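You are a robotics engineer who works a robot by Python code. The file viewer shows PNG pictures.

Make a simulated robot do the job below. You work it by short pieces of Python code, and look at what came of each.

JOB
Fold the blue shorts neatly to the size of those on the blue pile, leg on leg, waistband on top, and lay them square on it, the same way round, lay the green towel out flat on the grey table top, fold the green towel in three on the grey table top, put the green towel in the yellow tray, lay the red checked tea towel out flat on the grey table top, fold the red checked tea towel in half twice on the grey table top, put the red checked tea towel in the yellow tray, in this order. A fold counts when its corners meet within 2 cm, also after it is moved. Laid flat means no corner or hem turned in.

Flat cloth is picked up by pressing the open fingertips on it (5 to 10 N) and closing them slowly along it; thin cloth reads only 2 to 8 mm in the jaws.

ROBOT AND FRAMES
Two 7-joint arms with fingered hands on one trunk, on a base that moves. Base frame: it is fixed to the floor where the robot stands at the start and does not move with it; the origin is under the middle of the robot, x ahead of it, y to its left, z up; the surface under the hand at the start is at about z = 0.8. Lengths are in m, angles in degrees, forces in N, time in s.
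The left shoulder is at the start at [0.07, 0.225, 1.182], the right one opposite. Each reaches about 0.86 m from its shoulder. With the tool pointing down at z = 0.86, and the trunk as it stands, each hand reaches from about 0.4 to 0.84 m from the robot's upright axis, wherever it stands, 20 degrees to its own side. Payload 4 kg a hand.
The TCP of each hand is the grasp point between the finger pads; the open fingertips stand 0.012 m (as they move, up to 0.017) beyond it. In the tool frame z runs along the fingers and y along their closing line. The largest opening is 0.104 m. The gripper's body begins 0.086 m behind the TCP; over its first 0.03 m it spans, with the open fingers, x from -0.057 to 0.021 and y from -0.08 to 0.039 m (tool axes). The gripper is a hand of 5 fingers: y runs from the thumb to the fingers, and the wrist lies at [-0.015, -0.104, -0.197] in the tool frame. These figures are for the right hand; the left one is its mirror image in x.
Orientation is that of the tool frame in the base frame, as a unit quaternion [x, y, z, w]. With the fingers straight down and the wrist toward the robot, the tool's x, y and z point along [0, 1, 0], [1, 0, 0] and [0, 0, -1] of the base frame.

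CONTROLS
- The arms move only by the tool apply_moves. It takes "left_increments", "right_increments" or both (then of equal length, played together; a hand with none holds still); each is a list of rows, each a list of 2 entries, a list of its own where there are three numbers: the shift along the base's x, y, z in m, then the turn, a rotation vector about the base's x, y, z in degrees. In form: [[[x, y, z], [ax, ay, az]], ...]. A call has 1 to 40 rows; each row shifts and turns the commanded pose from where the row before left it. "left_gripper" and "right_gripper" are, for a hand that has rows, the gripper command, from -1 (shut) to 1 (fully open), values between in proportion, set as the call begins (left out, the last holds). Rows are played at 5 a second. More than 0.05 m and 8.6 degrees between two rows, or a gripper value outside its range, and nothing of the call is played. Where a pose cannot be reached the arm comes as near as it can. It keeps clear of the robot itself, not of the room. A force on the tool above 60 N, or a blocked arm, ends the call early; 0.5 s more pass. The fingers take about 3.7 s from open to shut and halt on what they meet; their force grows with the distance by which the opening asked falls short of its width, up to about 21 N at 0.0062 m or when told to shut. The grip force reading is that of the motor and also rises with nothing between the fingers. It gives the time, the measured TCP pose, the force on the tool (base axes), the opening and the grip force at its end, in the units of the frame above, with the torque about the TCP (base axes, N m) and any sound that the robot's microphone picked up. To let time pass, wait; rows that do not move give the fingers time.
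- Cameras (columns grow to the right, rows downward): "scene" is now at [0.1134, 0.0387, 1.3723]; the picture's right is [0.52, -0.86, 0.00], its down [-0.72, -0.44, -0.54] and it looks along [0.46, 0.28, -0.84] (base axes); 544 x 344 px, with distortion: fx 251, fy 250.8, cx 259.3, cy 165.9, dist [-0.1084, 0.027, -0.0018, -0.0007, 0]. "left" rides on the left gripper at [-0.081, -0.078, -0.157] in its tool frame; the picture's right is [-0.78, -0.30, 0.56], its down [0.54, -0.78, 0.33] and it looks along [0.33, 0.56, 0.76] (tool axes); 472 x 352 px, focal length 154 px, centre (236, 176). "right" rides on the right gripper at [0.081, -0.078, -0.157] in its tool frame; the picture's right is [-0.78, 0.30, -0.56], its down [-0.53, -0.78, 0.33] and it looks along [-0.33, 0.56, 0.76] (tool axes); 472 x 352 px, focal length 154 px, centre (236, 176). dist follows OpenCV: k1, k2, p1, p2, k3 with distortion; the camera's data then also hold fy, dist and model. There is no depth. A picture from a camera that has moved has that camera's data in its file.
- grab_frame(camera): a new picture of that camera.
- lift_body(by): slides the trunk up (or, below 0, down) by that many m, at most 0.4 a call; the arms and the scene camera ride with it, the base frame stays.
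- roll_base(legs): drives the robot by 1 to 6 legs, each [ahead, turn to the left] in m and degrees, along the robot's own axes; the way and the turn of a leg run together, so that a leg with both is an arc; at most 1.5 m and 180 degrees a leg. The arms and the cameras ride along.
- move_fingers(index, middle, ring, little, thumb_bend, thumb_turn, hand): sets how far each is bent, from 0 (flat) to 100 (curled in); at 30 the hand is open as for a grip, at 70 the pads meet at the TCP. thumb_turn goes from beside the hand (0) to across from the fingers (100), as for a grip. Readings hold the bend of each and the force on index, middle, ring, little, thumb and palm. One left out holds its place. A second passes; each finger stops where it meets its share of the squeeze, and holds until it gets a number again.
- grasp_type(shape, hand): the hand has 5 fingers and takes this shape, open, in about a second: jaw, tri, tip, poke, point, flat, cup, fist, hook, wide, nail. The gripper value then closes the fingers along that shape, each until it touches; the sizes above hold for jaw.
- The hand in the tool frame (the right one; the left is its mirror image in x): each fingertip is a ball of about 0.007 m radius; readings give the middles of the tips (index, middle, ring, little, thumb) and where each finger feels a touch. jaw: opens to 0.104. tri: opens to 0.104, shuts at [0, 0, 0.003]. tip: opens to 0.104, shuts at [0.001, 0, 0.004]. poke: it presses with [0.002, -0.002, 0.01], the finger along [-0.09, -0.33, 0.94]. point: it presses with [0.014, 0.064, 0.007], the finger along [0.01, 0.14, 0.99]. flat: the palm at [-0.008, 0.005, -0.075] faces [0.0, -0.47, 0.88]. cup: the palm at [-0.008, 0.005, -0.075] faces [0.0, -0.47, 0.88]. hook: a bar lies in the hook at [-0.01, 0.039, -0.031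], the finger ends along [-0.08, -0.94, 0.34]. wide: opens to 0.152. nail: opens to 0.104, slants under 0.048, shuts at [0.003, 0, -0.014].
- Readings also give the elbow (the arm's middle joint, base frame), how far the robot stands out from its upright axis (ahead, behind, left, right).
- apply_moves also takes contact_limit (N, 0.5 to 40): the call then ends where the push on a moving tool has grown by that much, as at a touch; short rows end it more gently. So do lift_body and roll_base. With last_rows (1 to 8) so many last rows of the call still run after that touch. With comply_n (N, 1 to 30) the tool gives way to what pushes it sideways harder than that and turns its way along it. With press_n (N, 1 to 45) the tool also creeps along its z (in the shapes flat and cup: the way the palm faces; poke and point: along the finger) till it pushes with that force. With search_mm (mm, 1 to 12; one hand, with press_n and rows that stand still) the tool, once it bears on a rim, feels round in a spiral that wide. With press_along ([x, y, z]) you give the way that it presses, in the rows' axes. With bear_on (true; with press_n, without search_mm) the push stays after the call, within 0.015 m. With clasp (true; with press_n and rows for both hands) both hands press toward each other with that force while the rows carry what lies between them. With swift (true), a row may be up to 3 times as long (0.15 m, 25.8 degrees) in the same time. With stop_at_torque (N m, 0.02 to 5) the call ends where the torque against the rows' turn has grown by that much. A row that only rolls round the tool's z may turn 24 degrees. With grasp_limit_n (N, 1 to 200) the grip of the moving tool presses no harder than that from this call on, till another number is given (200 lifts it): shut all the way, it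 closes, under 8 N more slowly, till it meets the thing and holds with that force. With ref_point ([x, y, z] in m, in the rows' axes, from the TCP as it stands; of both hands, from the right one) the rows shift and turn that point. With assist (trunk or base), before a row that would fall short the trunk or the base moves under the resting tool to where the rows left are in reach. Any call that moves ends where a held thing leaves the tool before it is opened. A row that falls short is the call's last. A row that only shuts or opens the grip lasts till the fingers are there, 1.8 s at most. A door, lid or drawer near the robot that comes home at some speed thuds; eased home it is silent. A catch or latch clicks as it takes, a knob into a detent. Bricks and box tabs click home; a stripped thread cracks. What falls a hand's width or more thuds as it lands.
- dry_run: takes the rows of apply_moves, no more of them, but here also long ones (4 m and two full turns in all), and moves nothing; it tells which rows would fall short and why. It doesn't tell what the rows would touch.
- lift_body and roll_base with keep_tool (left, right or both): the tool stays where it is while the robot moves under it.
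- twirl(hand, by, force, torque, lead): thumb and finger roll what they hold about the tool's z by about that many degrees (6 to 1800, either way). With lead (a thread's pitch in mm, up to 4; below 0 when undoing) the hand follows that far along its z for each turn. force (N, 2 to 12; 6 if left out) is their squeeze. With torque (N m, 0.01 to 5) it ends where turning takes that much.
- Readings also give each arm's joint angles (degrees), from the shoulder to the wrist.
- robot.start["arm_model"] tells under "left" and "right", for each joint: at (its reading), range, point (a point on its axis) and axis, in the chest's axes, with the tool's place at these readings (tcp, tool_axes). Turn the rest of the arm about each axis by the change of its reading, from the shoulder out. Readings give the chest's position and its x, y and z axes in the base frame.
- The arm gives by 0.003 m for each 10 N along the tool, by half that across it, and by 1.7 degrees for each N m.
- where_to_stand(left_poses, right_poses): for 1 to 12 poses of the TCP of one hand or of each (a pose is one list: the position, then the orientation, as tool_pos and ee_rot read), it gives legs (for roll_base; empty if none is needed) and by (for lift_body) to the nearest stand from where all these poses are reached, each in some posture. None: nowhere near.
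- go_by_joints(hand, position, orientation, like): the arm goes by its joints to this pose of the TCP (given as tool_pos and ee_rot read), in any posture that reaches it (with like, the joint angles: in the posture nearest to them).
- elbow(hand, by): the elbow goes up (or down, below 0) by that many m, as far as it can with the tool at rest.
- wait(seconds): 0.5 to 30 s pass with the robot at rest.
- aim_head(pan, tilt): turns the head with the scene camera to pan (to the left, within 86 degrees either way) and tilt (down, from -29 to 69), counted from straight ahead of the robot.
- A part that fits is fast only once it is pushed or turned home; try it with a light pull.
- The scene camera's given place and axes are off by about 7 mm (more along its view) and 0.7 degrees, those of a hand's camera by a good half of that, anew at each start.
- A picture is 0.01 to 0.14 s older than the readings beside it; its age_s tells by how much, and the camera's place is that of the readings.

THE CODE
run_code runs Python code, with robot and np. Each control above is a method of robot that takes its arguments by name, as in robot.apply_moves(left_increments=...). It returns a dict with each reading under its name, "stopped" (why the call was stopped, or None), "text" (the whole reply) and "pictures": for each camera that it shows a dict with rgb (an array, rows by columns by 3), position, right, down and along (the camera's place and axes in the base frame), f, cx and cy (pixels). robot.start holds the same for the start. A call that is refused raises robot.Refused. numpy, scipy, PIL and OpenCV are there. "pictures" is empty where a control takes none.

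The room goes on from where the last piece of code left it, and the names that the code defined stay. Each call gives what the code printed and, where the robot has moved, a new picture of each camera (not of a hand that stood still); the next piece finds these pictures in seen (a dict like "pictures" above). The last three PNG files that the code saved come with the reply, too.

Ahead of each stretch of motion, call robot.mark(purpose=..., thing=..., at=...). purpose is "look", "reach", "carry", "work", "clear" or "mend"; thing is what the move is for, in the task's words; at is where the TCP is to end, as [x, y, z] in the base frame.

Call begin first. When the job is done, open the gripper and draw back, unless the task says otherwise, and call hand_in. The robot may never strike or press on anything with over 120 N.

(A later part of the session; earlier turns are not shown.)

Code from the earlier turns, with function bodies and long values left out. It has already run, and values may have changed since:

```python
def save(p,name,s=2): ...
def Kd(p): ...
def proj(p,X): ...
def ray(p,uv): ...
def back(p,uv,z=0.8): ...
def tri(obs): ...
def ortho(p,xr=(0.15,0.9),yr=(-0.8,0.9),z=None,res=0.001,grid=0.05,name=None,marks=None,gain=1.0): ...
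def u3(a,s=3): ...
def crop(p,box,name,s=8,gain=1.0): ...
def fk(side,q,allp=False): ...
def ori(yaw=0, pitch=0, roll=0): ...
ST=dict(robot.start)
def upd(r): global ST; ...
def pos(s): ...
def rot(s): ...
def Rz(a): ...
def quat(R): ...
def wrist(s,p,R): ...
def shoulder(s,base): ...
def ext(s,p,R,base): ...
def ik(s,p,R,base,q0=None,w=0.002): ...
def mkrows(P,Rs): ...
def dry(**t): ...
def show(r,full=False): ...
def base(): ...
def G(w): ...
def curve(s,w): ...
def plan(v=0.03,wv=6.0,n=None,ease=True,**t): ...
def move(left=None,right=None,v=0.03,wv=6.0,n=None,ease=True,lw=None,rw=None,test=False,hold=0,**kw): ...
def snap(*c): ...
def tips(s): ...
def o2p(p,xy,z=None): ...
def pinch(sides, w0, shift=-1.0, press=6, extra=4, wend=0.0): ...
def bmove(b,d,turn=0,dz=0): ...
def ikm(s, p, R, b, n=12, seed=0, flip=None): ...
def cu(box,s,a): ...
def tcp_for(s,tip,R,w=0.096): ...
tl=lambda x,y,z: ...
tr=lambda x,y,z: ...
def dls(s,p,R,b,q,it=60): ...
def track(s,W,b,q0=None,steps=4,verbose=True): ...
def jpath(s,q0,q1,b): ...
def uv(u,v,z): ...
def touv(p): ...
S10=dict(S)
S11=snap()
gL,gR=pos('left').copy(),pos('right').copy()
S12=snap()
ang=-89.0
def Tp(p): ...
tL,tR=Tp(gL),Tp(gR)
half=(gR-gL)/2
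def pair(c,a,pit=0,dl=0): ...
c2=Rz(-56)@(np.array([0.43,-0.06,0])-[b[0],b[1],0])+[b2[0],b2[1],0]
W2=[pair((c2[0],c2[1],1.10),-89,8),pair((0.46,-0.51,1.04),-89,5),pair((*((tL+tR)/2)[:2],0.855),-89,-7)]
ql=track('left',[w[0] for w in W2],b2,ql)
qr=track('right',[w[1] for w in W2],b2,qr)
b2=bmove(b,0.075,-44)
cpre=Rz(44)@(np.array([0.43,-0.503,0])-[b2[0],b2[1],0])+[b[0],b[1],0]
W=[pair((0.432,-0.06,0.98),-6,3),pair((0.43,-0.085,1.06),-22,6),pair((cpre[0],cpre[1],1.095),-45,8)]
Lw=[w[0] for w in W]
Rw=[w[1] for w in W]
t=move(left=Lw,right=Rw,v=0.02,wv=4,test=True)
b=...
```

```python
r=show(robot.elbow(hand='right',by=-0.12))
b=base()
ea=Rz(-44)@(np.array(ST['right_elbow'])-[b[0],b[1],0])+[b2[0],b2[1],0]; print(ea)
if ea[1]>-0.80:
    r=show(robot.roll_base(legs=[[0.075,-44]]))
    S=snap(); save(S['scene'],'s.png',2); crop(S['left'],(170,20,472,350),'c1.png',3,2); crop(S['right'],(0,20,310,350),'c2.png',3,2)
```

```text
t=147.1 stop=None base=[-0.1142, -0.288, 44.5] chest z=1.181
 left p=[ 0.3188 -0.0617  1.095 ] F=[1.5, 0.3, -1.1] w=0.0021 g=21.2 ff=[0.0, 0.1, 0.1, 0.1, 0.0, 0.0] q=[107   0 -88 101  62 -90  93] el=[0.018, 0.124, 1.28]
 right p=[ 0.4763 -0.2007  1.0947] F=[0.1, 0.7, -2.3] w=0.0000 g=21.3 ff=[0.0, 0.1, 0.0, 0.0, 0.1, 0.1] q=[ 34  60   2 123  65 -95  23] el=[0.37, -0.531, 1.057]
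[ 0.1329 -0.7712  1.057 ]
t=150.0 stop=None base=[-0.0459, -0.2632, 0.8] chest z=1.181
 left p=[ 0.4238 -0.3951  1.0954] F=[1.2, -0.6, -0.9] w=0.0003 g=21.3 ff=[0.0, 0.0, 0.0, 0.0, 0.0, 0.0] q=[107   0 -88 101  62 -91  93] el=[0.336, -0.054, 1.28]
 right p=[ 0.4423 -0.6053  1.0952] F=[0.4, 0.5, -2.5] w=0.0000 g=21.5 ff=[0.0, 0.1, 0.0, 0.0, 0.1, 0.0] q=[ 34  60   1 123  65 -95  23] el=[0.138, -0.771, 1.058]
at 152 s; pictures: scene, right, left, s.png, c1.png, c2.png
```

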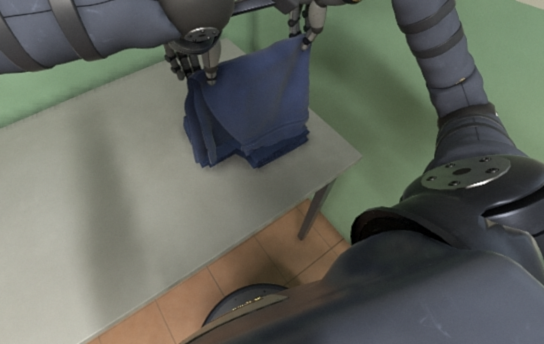

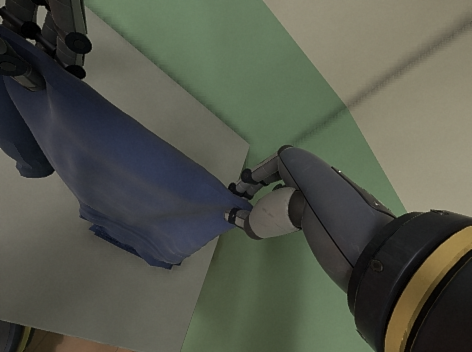

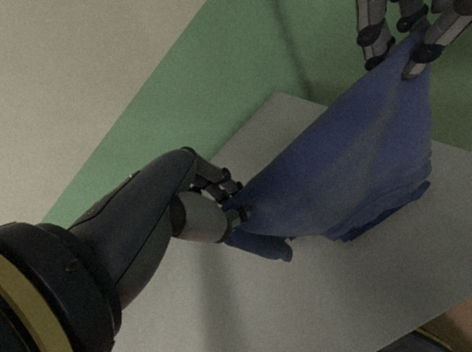

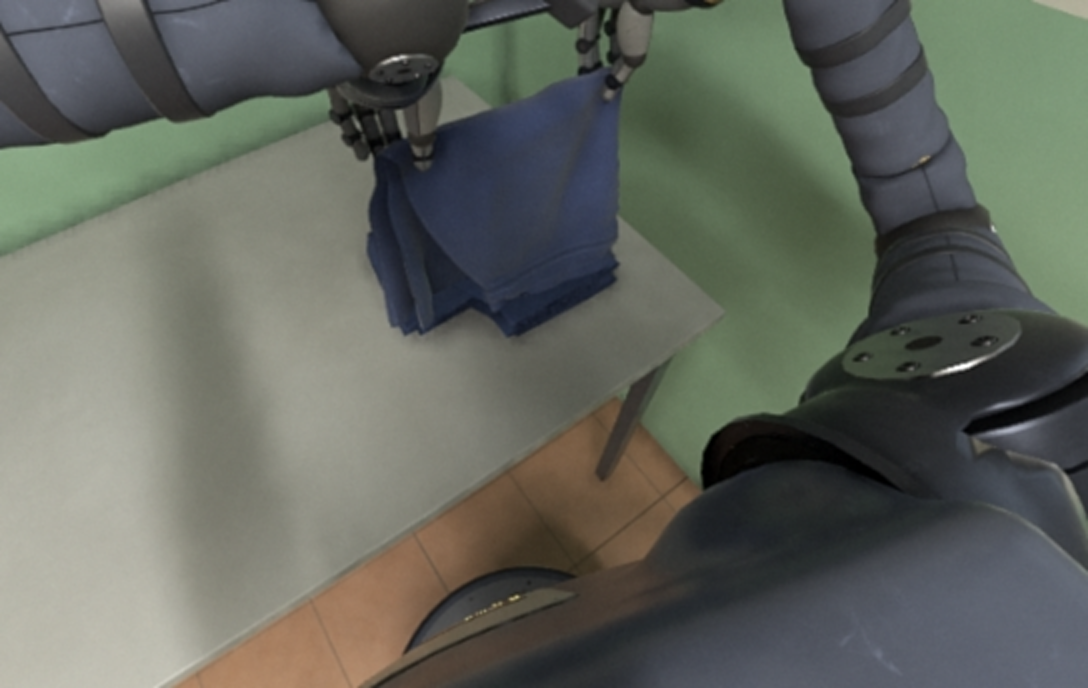

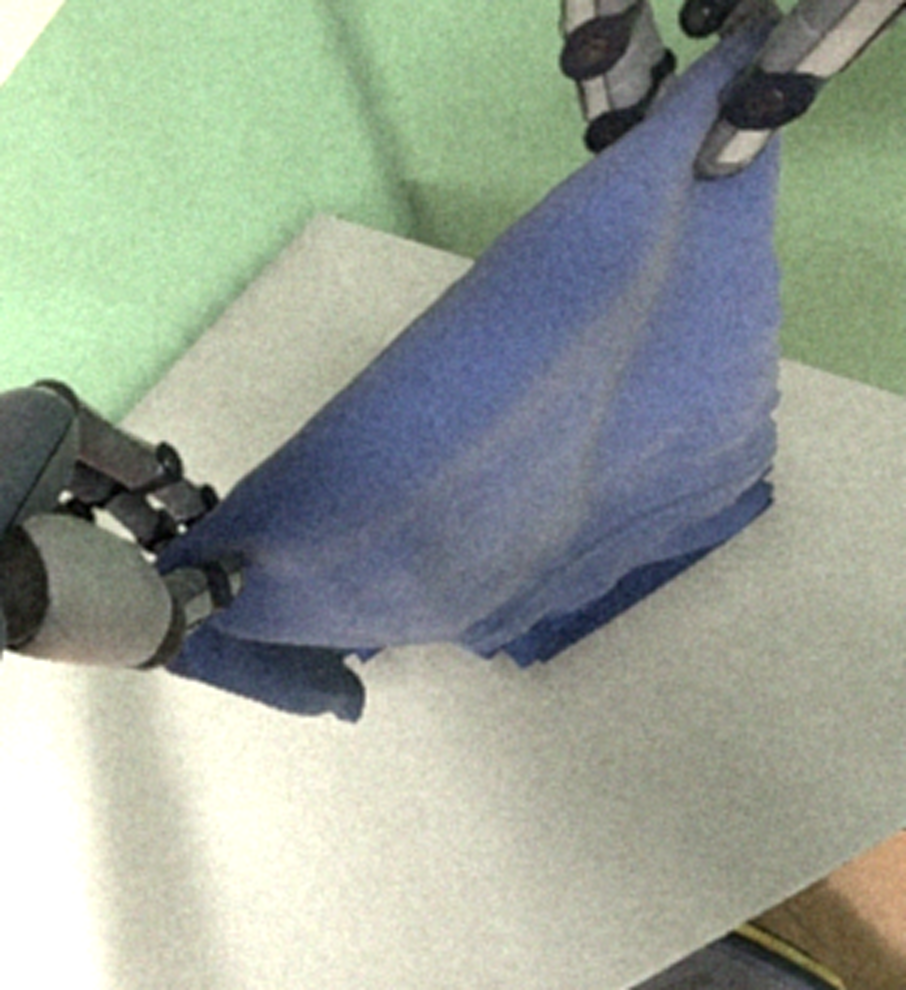

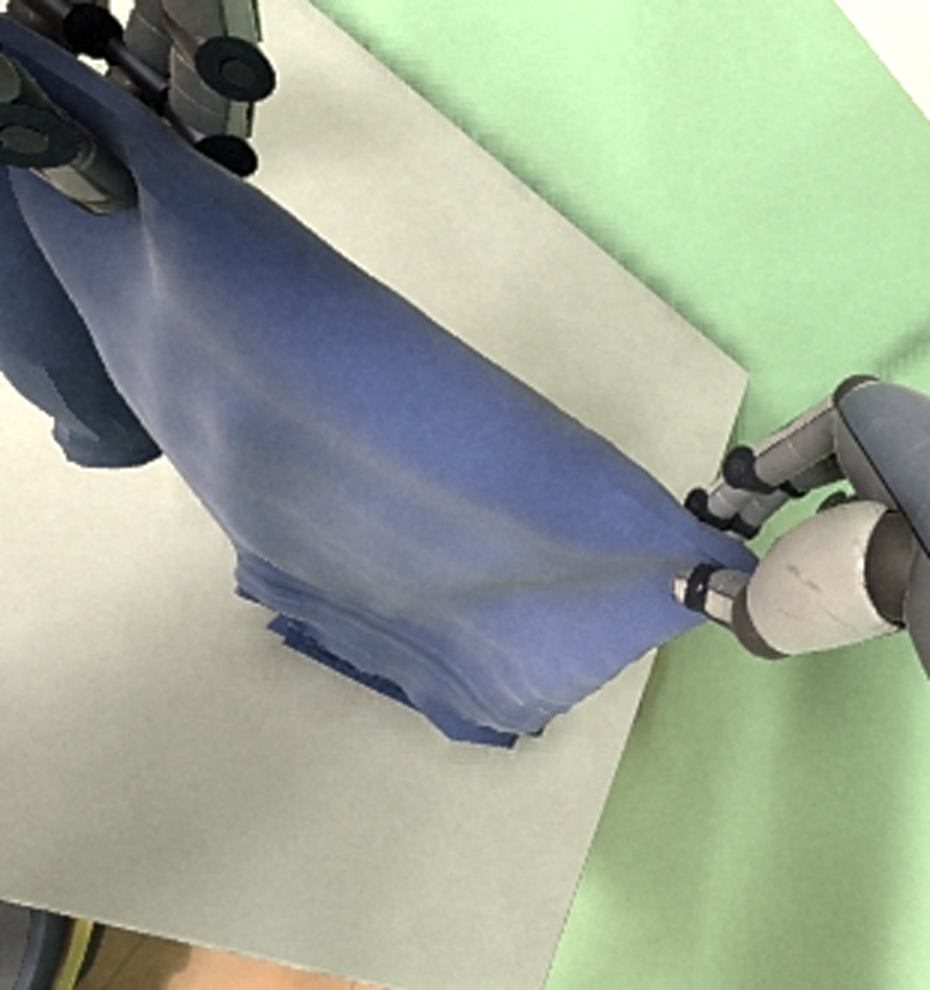

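```python
S13=dict(S)
print('waist',tri([(S['left'],cu((170,20),3,(490,657))),(S['right'],cu((0,20),3,(235,590))),(S['scene'],cu((0,0),2,(492,307)))]))
print('hem',tri([(S['left'],cu((170,20),3,(357,721))),(S['right'],cu((0,20),3,(65,460))),(S['scene'],cu((0,0),2,(422,326)))]))
print('waist r',tri([(S['left'],cu((170,20),3,(771,490))),(S['right'],cu((0,20),3,(515,745))),(S['scene'],cu((0,0),2,(612,256)))]))
crop(S['scene'],(165,20,325,180),'c1.png',7,2)
```

```text
waist (array([ 0.3845, -0.4477,  0.8841]), [np.float64(0.004977790686729132), np.float64(0.0045095229716612065), np.float64(0.00946116527871582)])
hem (array([ 0.3895, -0.3582,  0.9023]), [np.float64(0.004307326633094825), np.float64(0.001811423137013938), np.float64(0.00589473572231526)])
waist r (array([ 0.3871, -0.6257,  0.8768]), [np.float64(0.00612864403781485), np.float64(0.008061113077403693), np.float64(0.008936652853838788)])
at 152 s; pictures: c1.png
```

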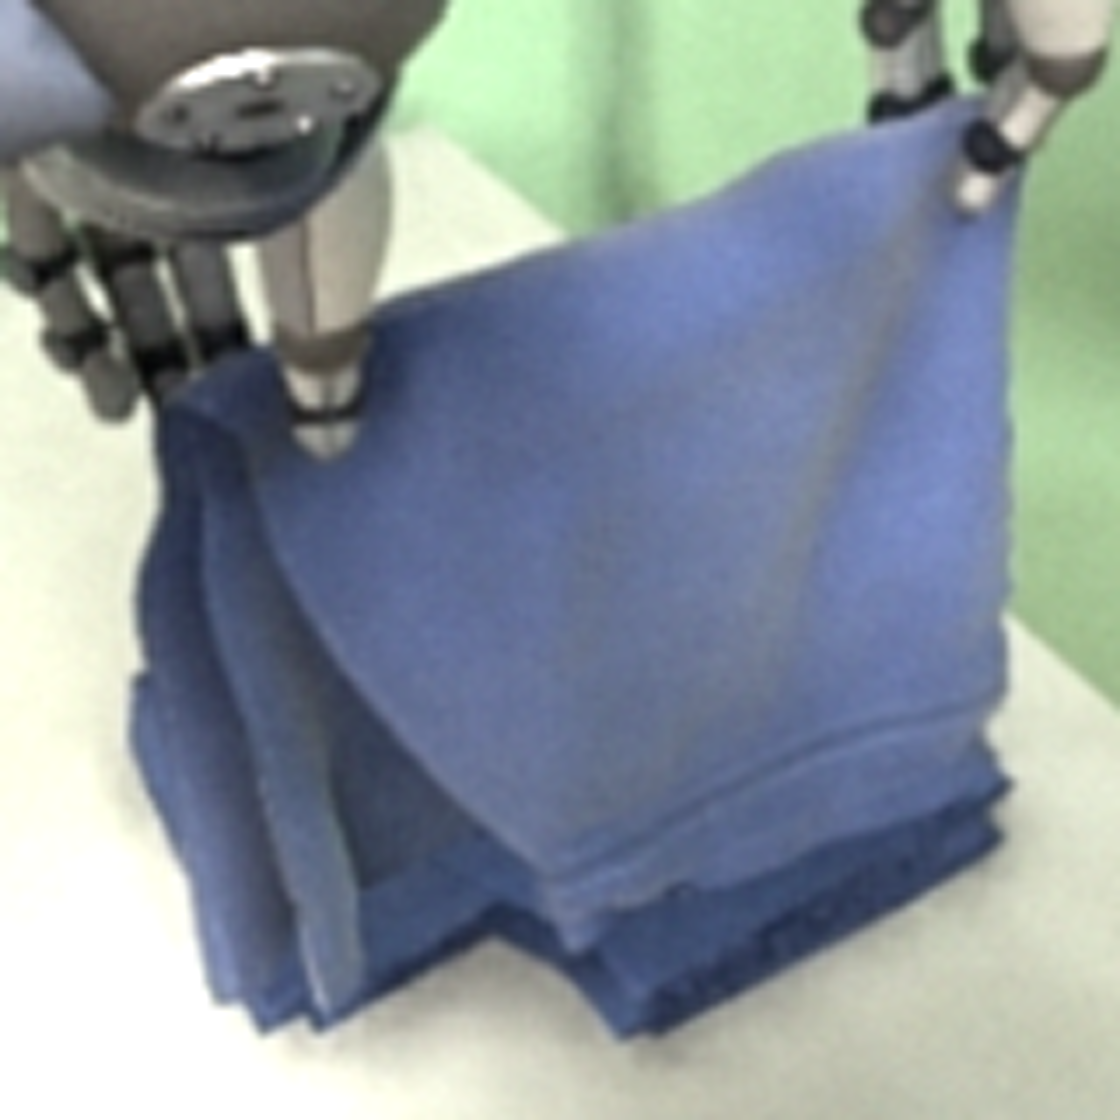

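```python
cT=(tL+tR)/2; uu=np.array([0.996,0.091,0])
def pc(d,z,pit): c=cT-d*uu; return pair((c[0],c[1],z),-89,pit)
W=[pc(0.197,1.055,6),pc(0.197,1.025,4),pc(0.15,0.995,2),pc(0.075,0.935,-2),pc(0.02,0.885,-6)]
Lw=[w[0] for w in W];Rw=[w[1] for w in W]; e=pc(0,0.858,-7)
t=move(left=Lw+[e[0]],right=Rw+[e[1]],v=0.018,test=True)
if 'every row' in t:
    r=move(left=Lw,right=Rw,v=0.018)
    S=snap(); ortho(S['scene'],name='o3.png',xr=(0.3,0.75),yr=(-0.75,-0.25),z=0.845,res=0.0005,gain=1.7)
    crop(S['left'],(170,20,472,350),'c1.png',3,2); crop(S['right'],(0,20,310,350),'c2.png',3,2)
```

```text
21 rows: every row is in reach
t=157.0 stop=None base=[-0.0459, -0.2632, 0.8] chest z=1.181
 left p=[ 0.5817 -0.3828  0.8849] F=[1.3, 0.2, 0.1] w=0.0003 g=20.9 ff=[0.1, 0.1, 0.0, 0.0, 0.0, 0.1] q=[ 81  -7 -92  56  56 -67  61] el=[0.343, -0.09, 1.128]
 right p=[ 0.5996 -0.5922  0.8847] F=[0.2, 1.1, 0.2] w=0.0000 g=20.5 ff=[0.0, 0.0, 0.1, 0.0, 0.0, 0.0] q=[ 44  37 -24  80  43 -79   6] el=[0.227, -0.675, 0.999]
 left joints allow a turn about the tool's z of: [70.0, -30.0] | right joints allow a turn about the tool's z of: [120.0, -70.0]
at 157 s; pictures: scene, right, left, o3.png, c1.png, c2.png
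```

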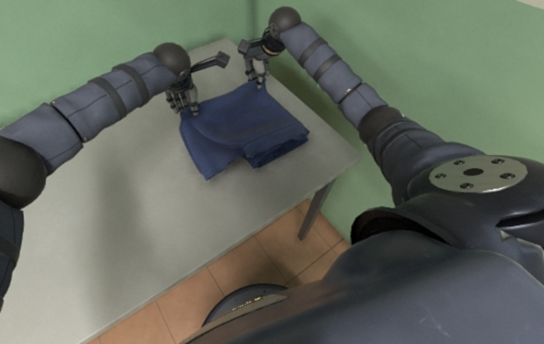

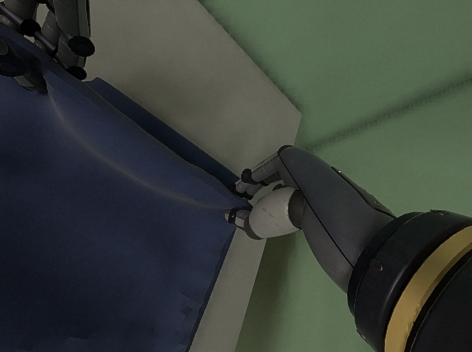

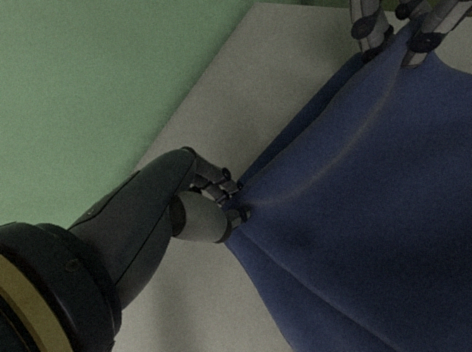

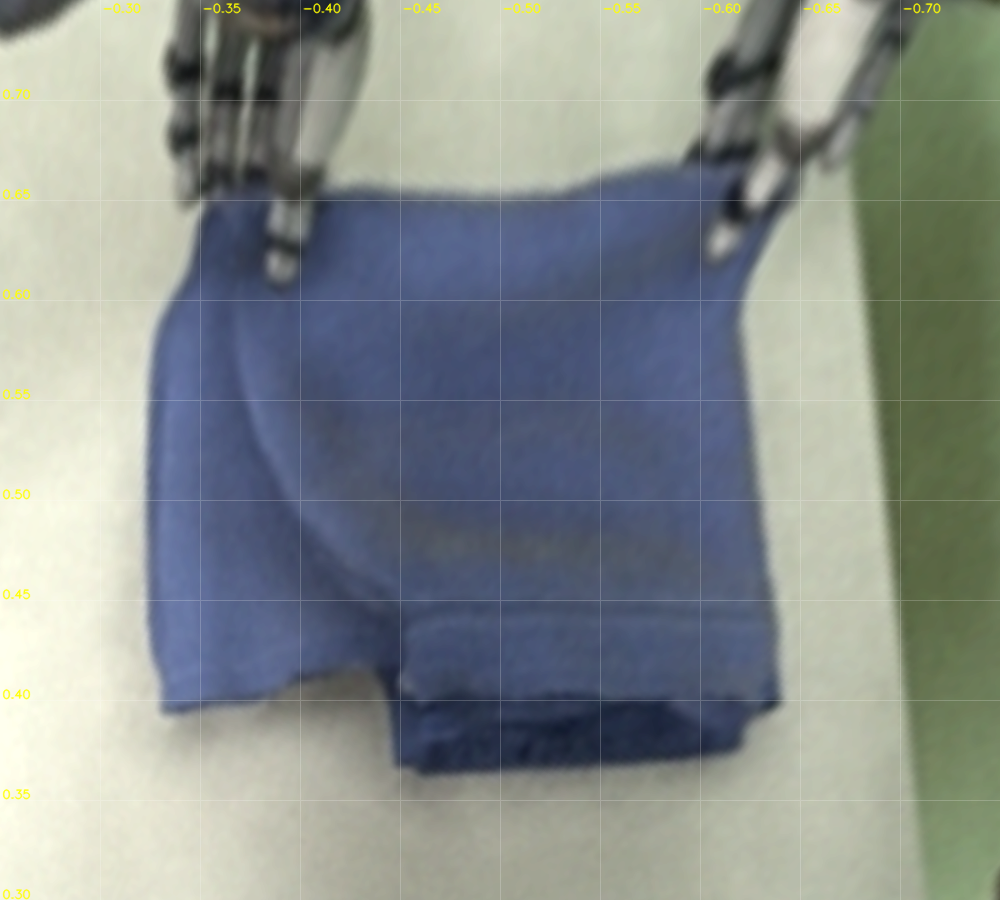

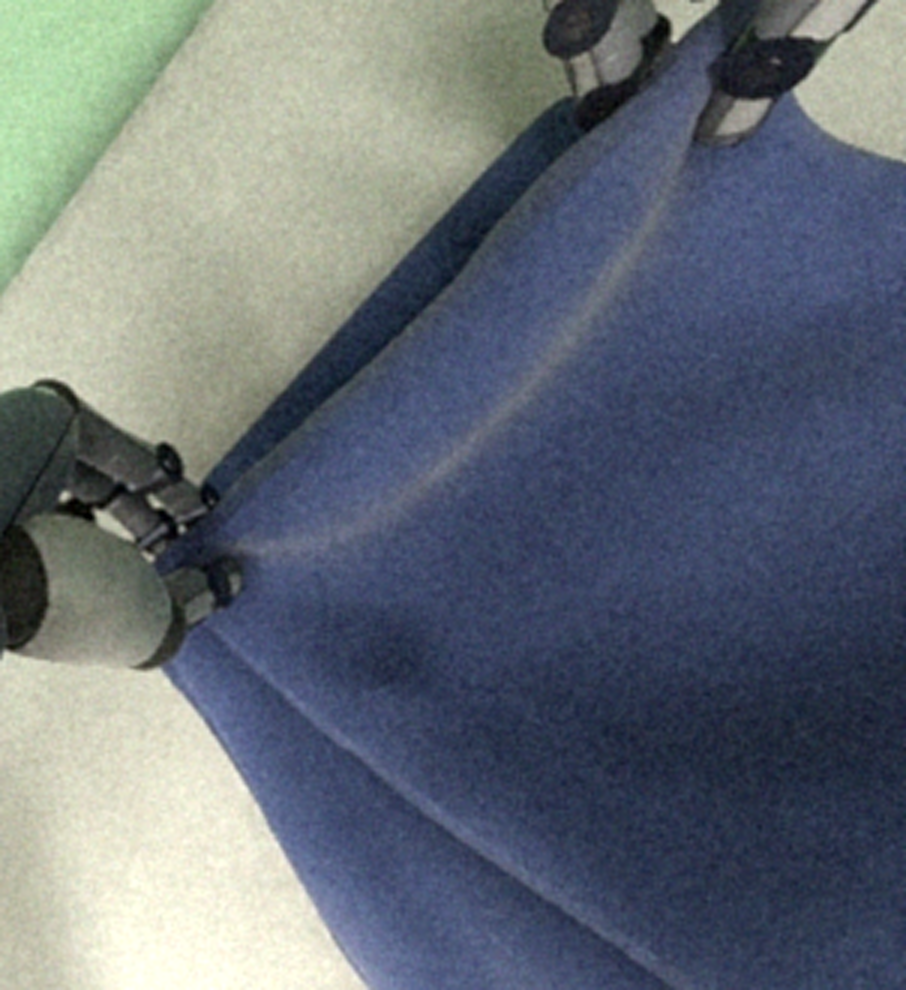

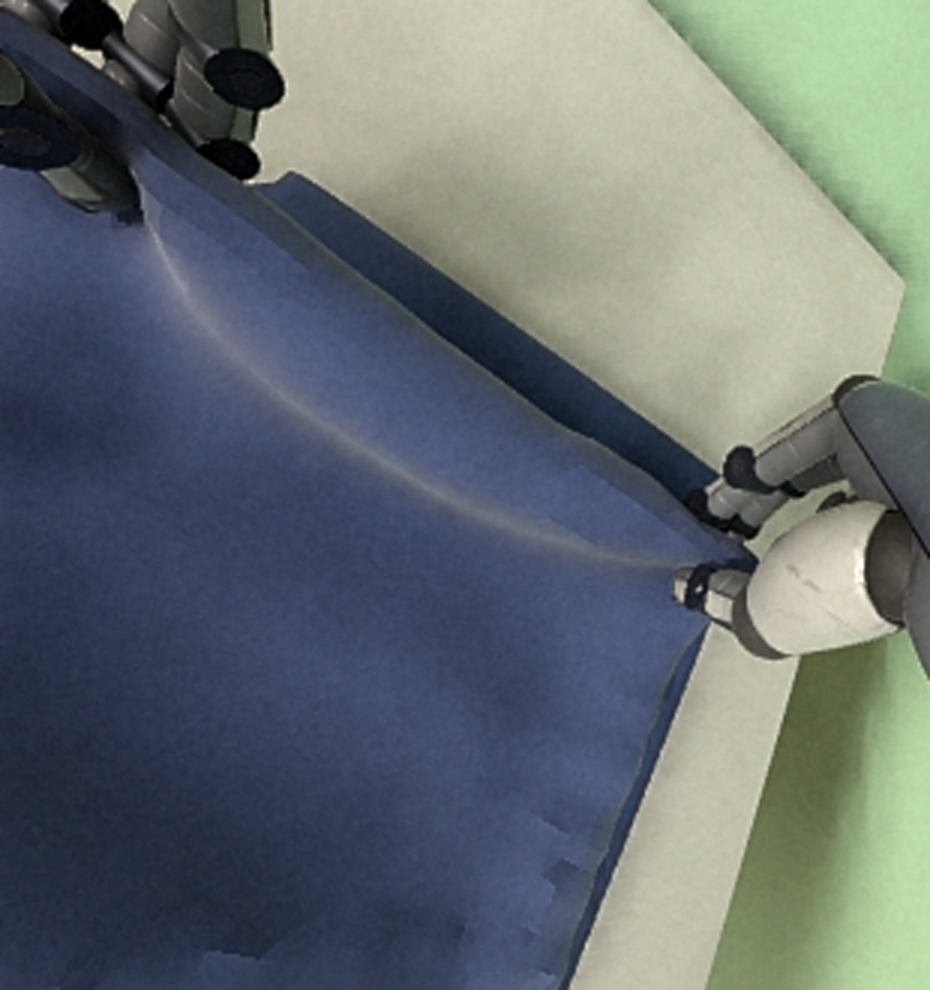

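```python
e=pc(-0.003,0.857,-7)
r=move(left=[e[0]],right=[e[1]],v=0.01)
S=snap('scene'); ortho(S['scene'],name='o1.png',xr=(0.3,0.75),yr=(-0.75,-0.25),z=0.85,res=0.0005,gain=1.7)
robot.mark(purpose='clear',thing='folded blue shorts',at=[0.56,-0.58,0.97])
def unpinch(sides,w,shift=1.0,up=0.0):
    n=max(2,int(round(w/0.028*5))); kw={}
    for s in sides:
        sh=shift[s] if isinstance(shift,dict) else shift
        y=rot(s)[:,1].copy(); y[2]=0; y/=np.linalg.norm(y)
        d=(y*sh*w/2/n+np.array([0,0,up/n])).tolist()
        kw[s+'_increments']=[[d,[0,0,0]]]*n; kw[s+'_gripper']=G(w)
    return show(robot.apply_moves(**kw))
t=move(left=[(pos('left')+uu*0.027+[0,0,0.004],None),(pos('left')+uu*0.027+[0,0,0.06],None)],right=[(pos('right')+uu*0.027+[0,0,0.004],None),(pos('right')+uu*0.027+[0,0,0.06],None)],test=True)
```

```text
t=158.8 stop=None base=[-0.046, -0.2632, 0.8] chest z=1.181
 left p=[ 0.6049 -0.38    0.8576] F=[-2.1, 1.3, 0.2] w=0.0000 g=21.1 ff=[0.0, 0.0, 0.2, 0.0, 0.0, 0.0] q=[ 78 -11 -92  44  57 -62  54] el=[0.335, -0.114, 1.113]
 right p=[ 0.6218 -0.5898  0.8578] F=[-0.5, 0.5, 0.8] w=0.0000 g=20.8 ff=[0.1, 0.0, 0.0, 0.0, 0.0, 0.0] q=[ 46  33 -26  70  42 -75   2] el=[0.244, -0.656, 1.0]
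 left joints allow a turn about the tool's z of: [50.0, -20.0] | right joints allow a turn about the tool's z of: [110.0, -50.0]
5 rows: every row is in reach
at 160 s; pictures: scene, right, left, o1.png
```

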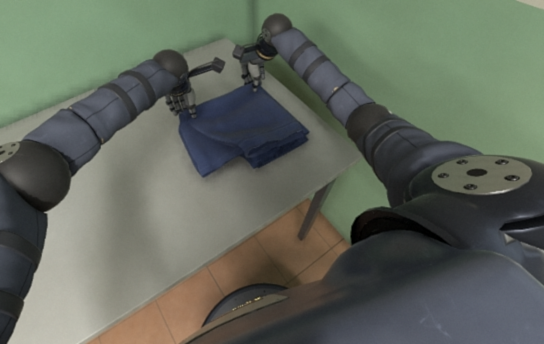

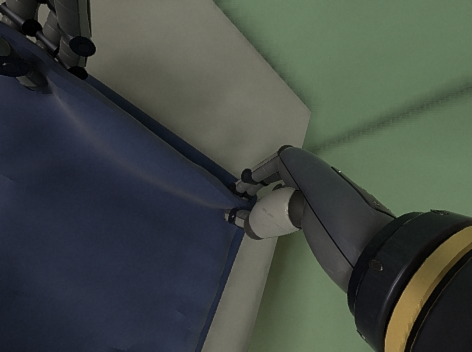

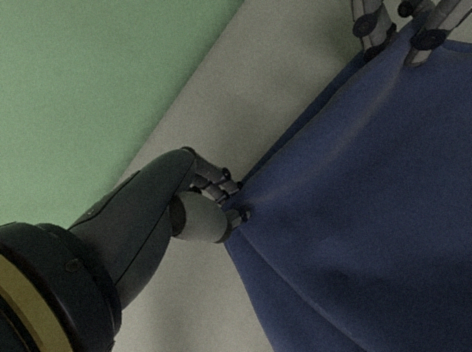

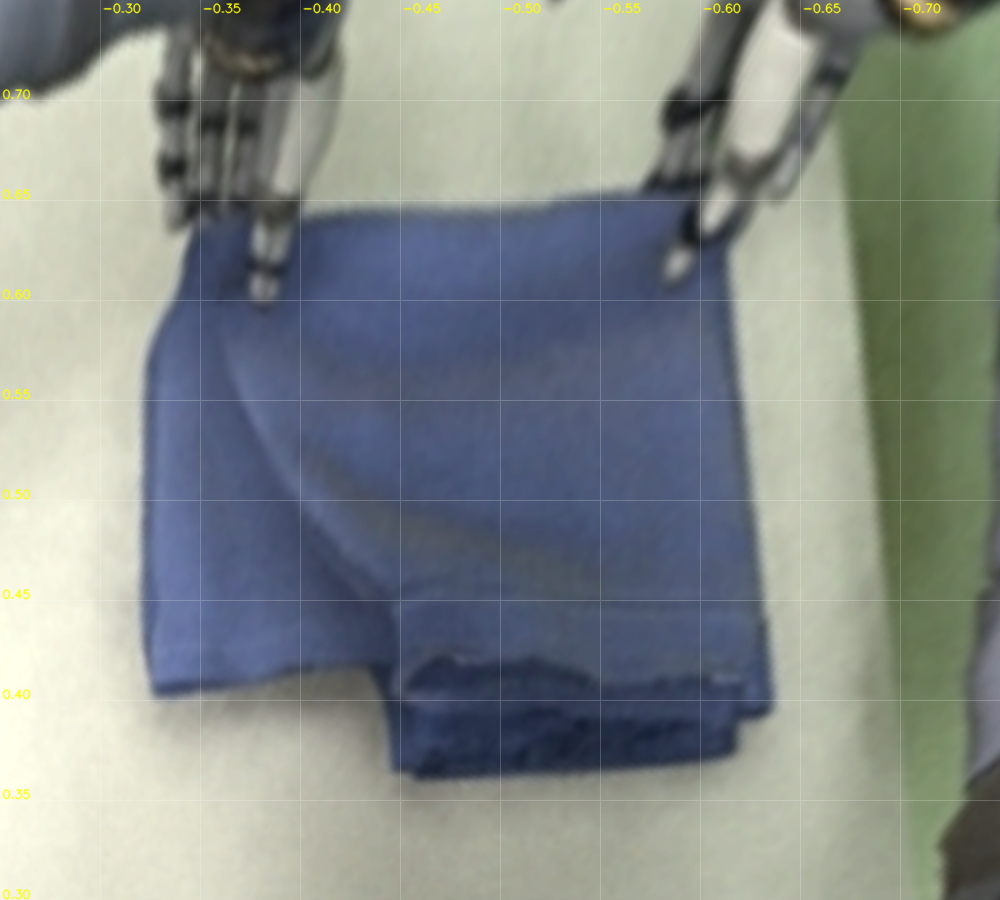

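```python
S14=snap()
crop(S14['scene'],(165,70,325,190),'c1.png',9,2)
ortho(S12['scene'],name='o1.png',xr=(0.2,0.65),yr=(-0.35,0.15),z=0.82,res=0.0005,gain=1.6)
ortho(S11['scene'],name='o2.png',xr=(0.2,0.65),yr=(-0.35,0.15),z=0.82,res=0.0005,gain=1.6)
```

```text
at 160 s; pictures: c1.png, o1.png, o2.png
```

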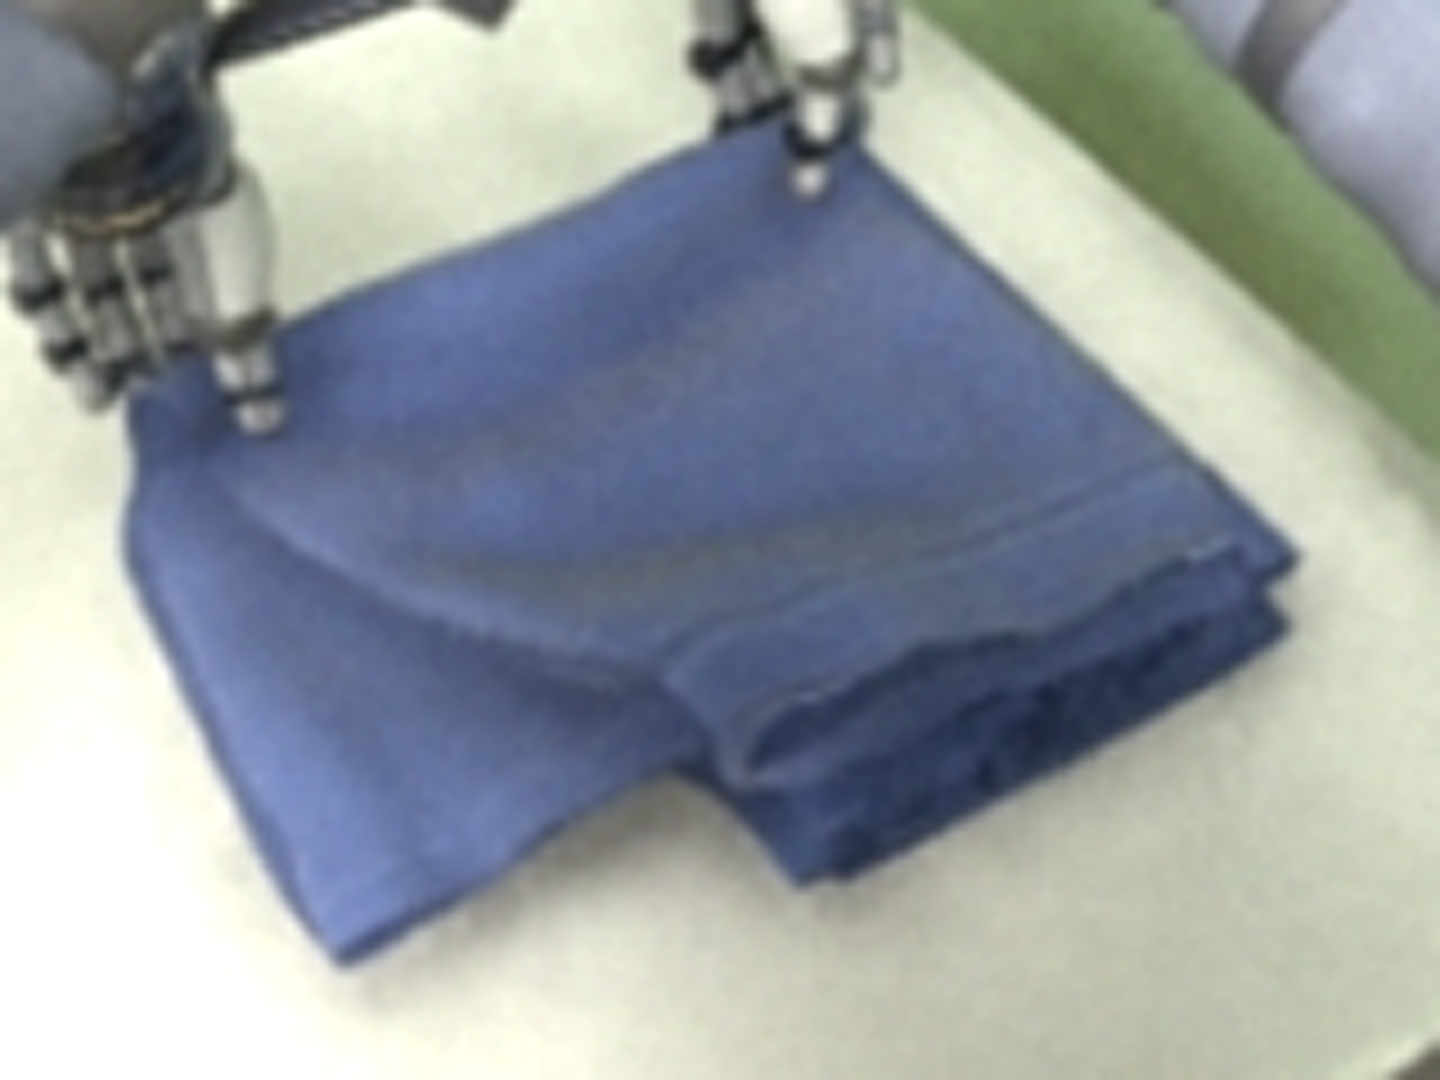

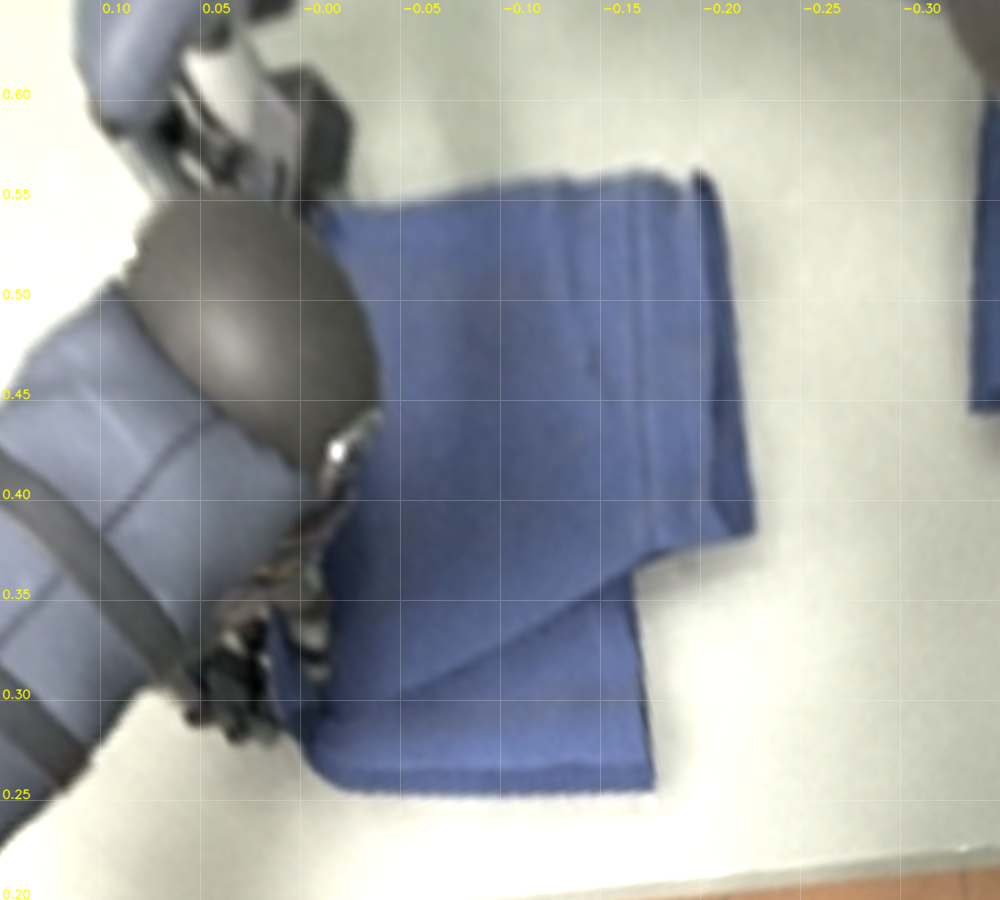

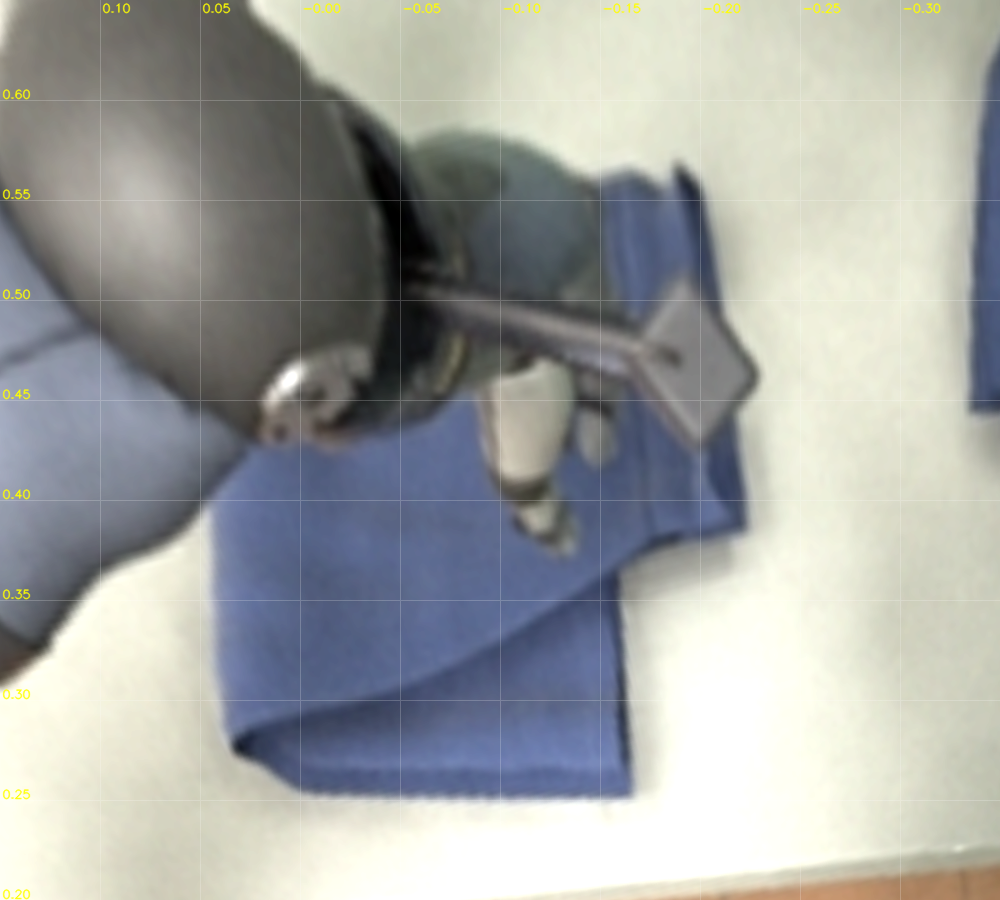

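```python
e=pc(-0.019,0.857,-3)
d2=uu*0.018+np.array([0,0,0.008])
t=move(left=[e[0],(e[0][0]+d2,None),(e[0][0]+d2+[0,0,0.05],None)],right=[e[1],(e[1][0]+d2,None),(e[1][0]+d2+[0,0,0.05],None)],test=True)
if 'every row' in t:
    robot.mark(purpose='carry',thing='folded blue shorts',at=list(e[1][0]))
    r=move(left=[e[0]],right=[e[1]],v=0.008)
    robot.mark(purpose='clear',thing='folded blue shorts',at=[0.52,-0.57,0.99])
    r=unpinch(['left','right'],0.045,shift=0.8,up=0.008)
    Lw=[(pos('left')+[0,0,0.05],ori(-9,0)),((0.55,-0.36,0.985),ori(-9,0))]
    Rw=[(pos('right')+[0,0,0.05],ori(8,0)),((0.56,-0.62,0.985),ori(8,0))]
    r=move(left=Lw,right=Rw,v=0.025)
    S15=snap(); ortho(S15['scene'],name='o1.png',xr=(0.3,0.75),yr=(-0.75,-0.25),z=0.85,res=0.0005,gain=1.7)
    ortho(S15['left'],name='o2.png',xr=(0.3,0.75),yr=(-0.75,-0.25),z=0.85,res=0.0005,gain=2.5)
    ortho(S15['right'],name='o3.png',xr=(0.3,0.75),yr=(-0.75,-0.25),z=0.85,res=0.0005,gain=2.5)
```

```text
5 rows: every row is in reach
t=162.4 stop=None base=[-0.0459, -0.2632, 0.8] chest z=1.181
 left p=[ 0.6212 -0.3792  0.8573] F=[0.4, -0.9, 1.4] w=0.0000 g=20.5 ff=[0.1, 0.1, 0.0, 0.1, 0.1, 0.0] q=[ 78 -12 -92  42  55 -59  54] el=[0.334, -0.117, 1.112]
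 right p=[ 0.639  -0.5892  0.857 ] F=[-0.3, 0.7, 0.2] w=0.0000 g=20.7 ff=[0.1, 0.1, 0.0, 0.0, 0.1, 0.0] q=[ 47  32 -26  68  41 -71   2] el=[0.247, -0.651, 0.999]
 left joints allow a turn about the tool's z of: [50.0, -20.0] | right joints allow a turn about the tool's z of: [100.0, -50.0]
t=164.8 stop=None base=[-0.0459, -0.2632, 0.8] chest z=1.181
 left p=[ 0.6391 -0.3815  0.8648] F=[1.0, 1.2, 1.3] w=0.0455 g=0.0 ff=[0.1, 0.1, 0.0, 0.1, 0.1, 0.0] q=[ 78 -16 -90  31  57 -57  47] el=[0.327, -0.141, 1.116]
 right p=[ 0.6568 -0.5865  0.8644] F=[0.4, -0.1, -0.7] w=0.0455 g=0.1 ff=[0.0, 0.0, 0.0, 0.0, 0.0, 0.0] q=[ 50  30 -26  63  40 -70   0] el=[0.263, -0.64, 1.009]
 left joints allow a turn about the tool's z of: [40.0, -10.0] | right joints allow a turn about the tool's z of: [90.0, -50.0]
t=167.1 stop=None base=[-0.0459, -0.2632, 0.8] chest z=1.182
 left p=[ 0.5503 -0.3592  0.9847] F=[2.9, 0.4, 0.7] w=0.0455 g=0.0 ff=[0.0, 0.1, 0.0, 0.1, 0.0, 0.0] q=[ 90   3 -90  79  55 -76  71] el=[0.351, -0.033, 1.183]
 right p=[ 0.5596 -0.6199  0.9847] F=[1.1, 0.7, -0.8] w=0.0455 g=0.1 ff=[0.1, 0.1, 0.0, 0.1, 0.0, 0.0] q=[ 42  46 -15  95  50 -87   8] el=[0.201, -0.716, 1.021]
 left joints allow a turn about the tool's z of: [110.0, -60.0] | right joints allow a turn about the tool's z of: [170.0, -100.0]
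at 167 s; pictures: scene, right, left, o1.png, o2.png, o3.png
```

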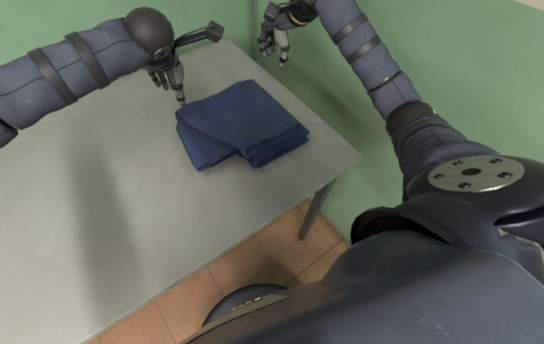

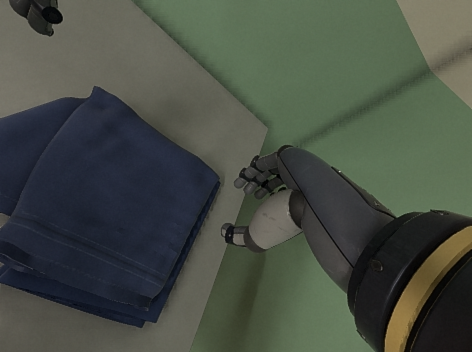

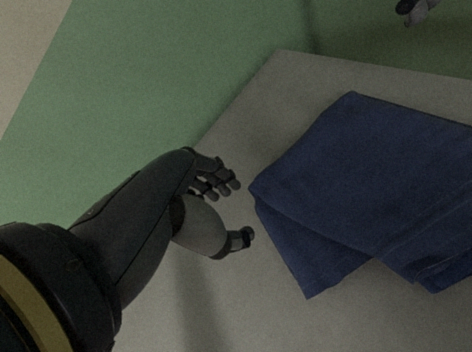

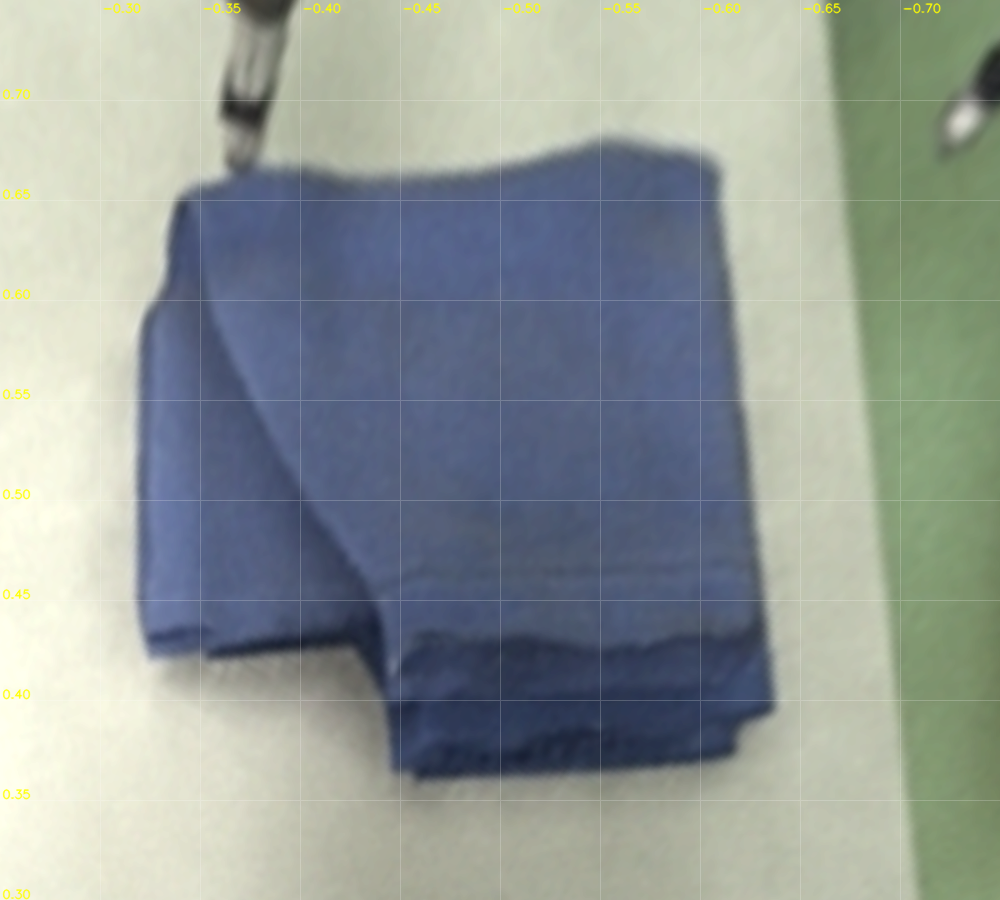

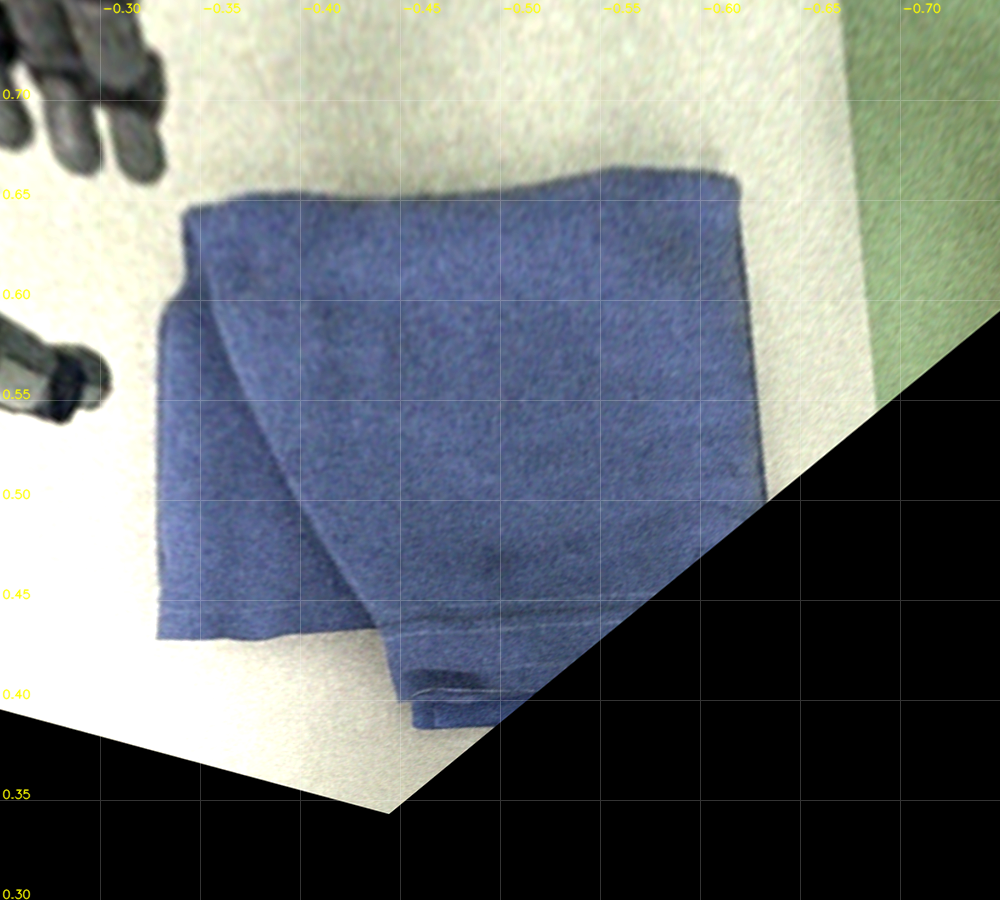

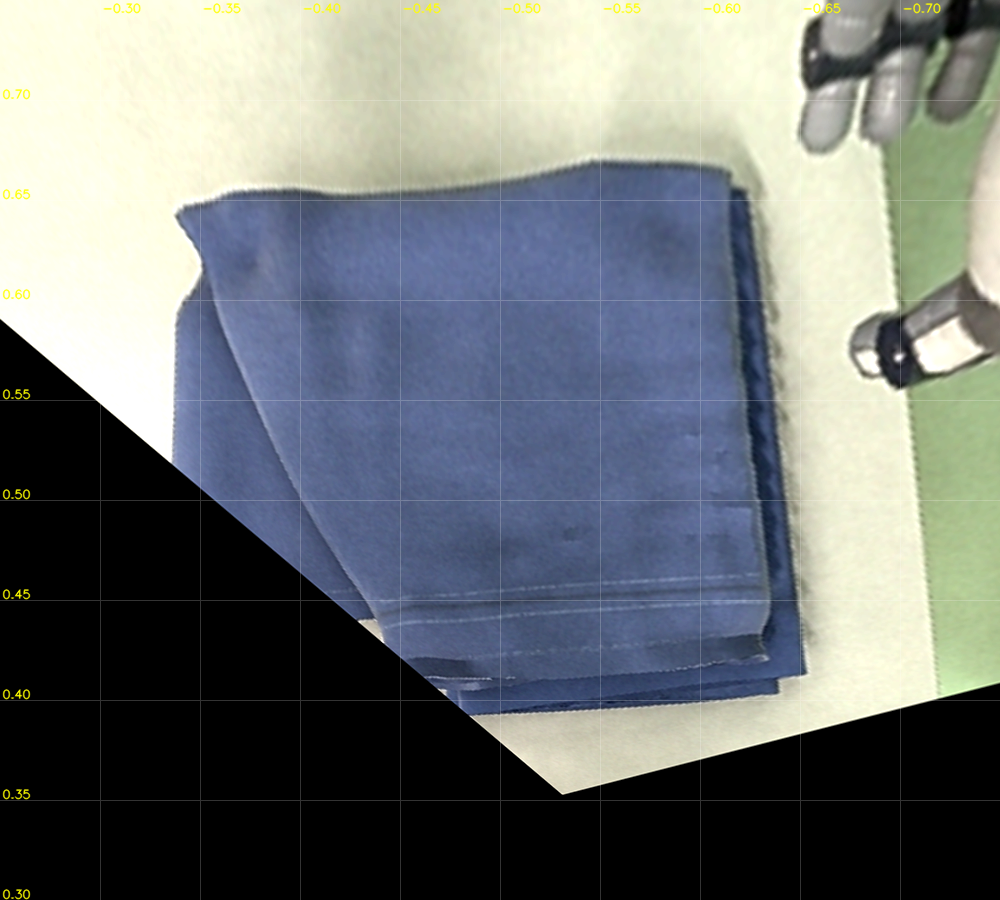

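```python
crop(S15['scene'],(165,70,325,190),'c1.png',9,2)
crop(S15['left'],(240,160,472,320),'c2.png',6,3)
crop(S15['right'],(0,180,200,340),'c3.png',7,3)
```

```text
at 167 s; pictures: c1.png, c2.png, c3.png
```

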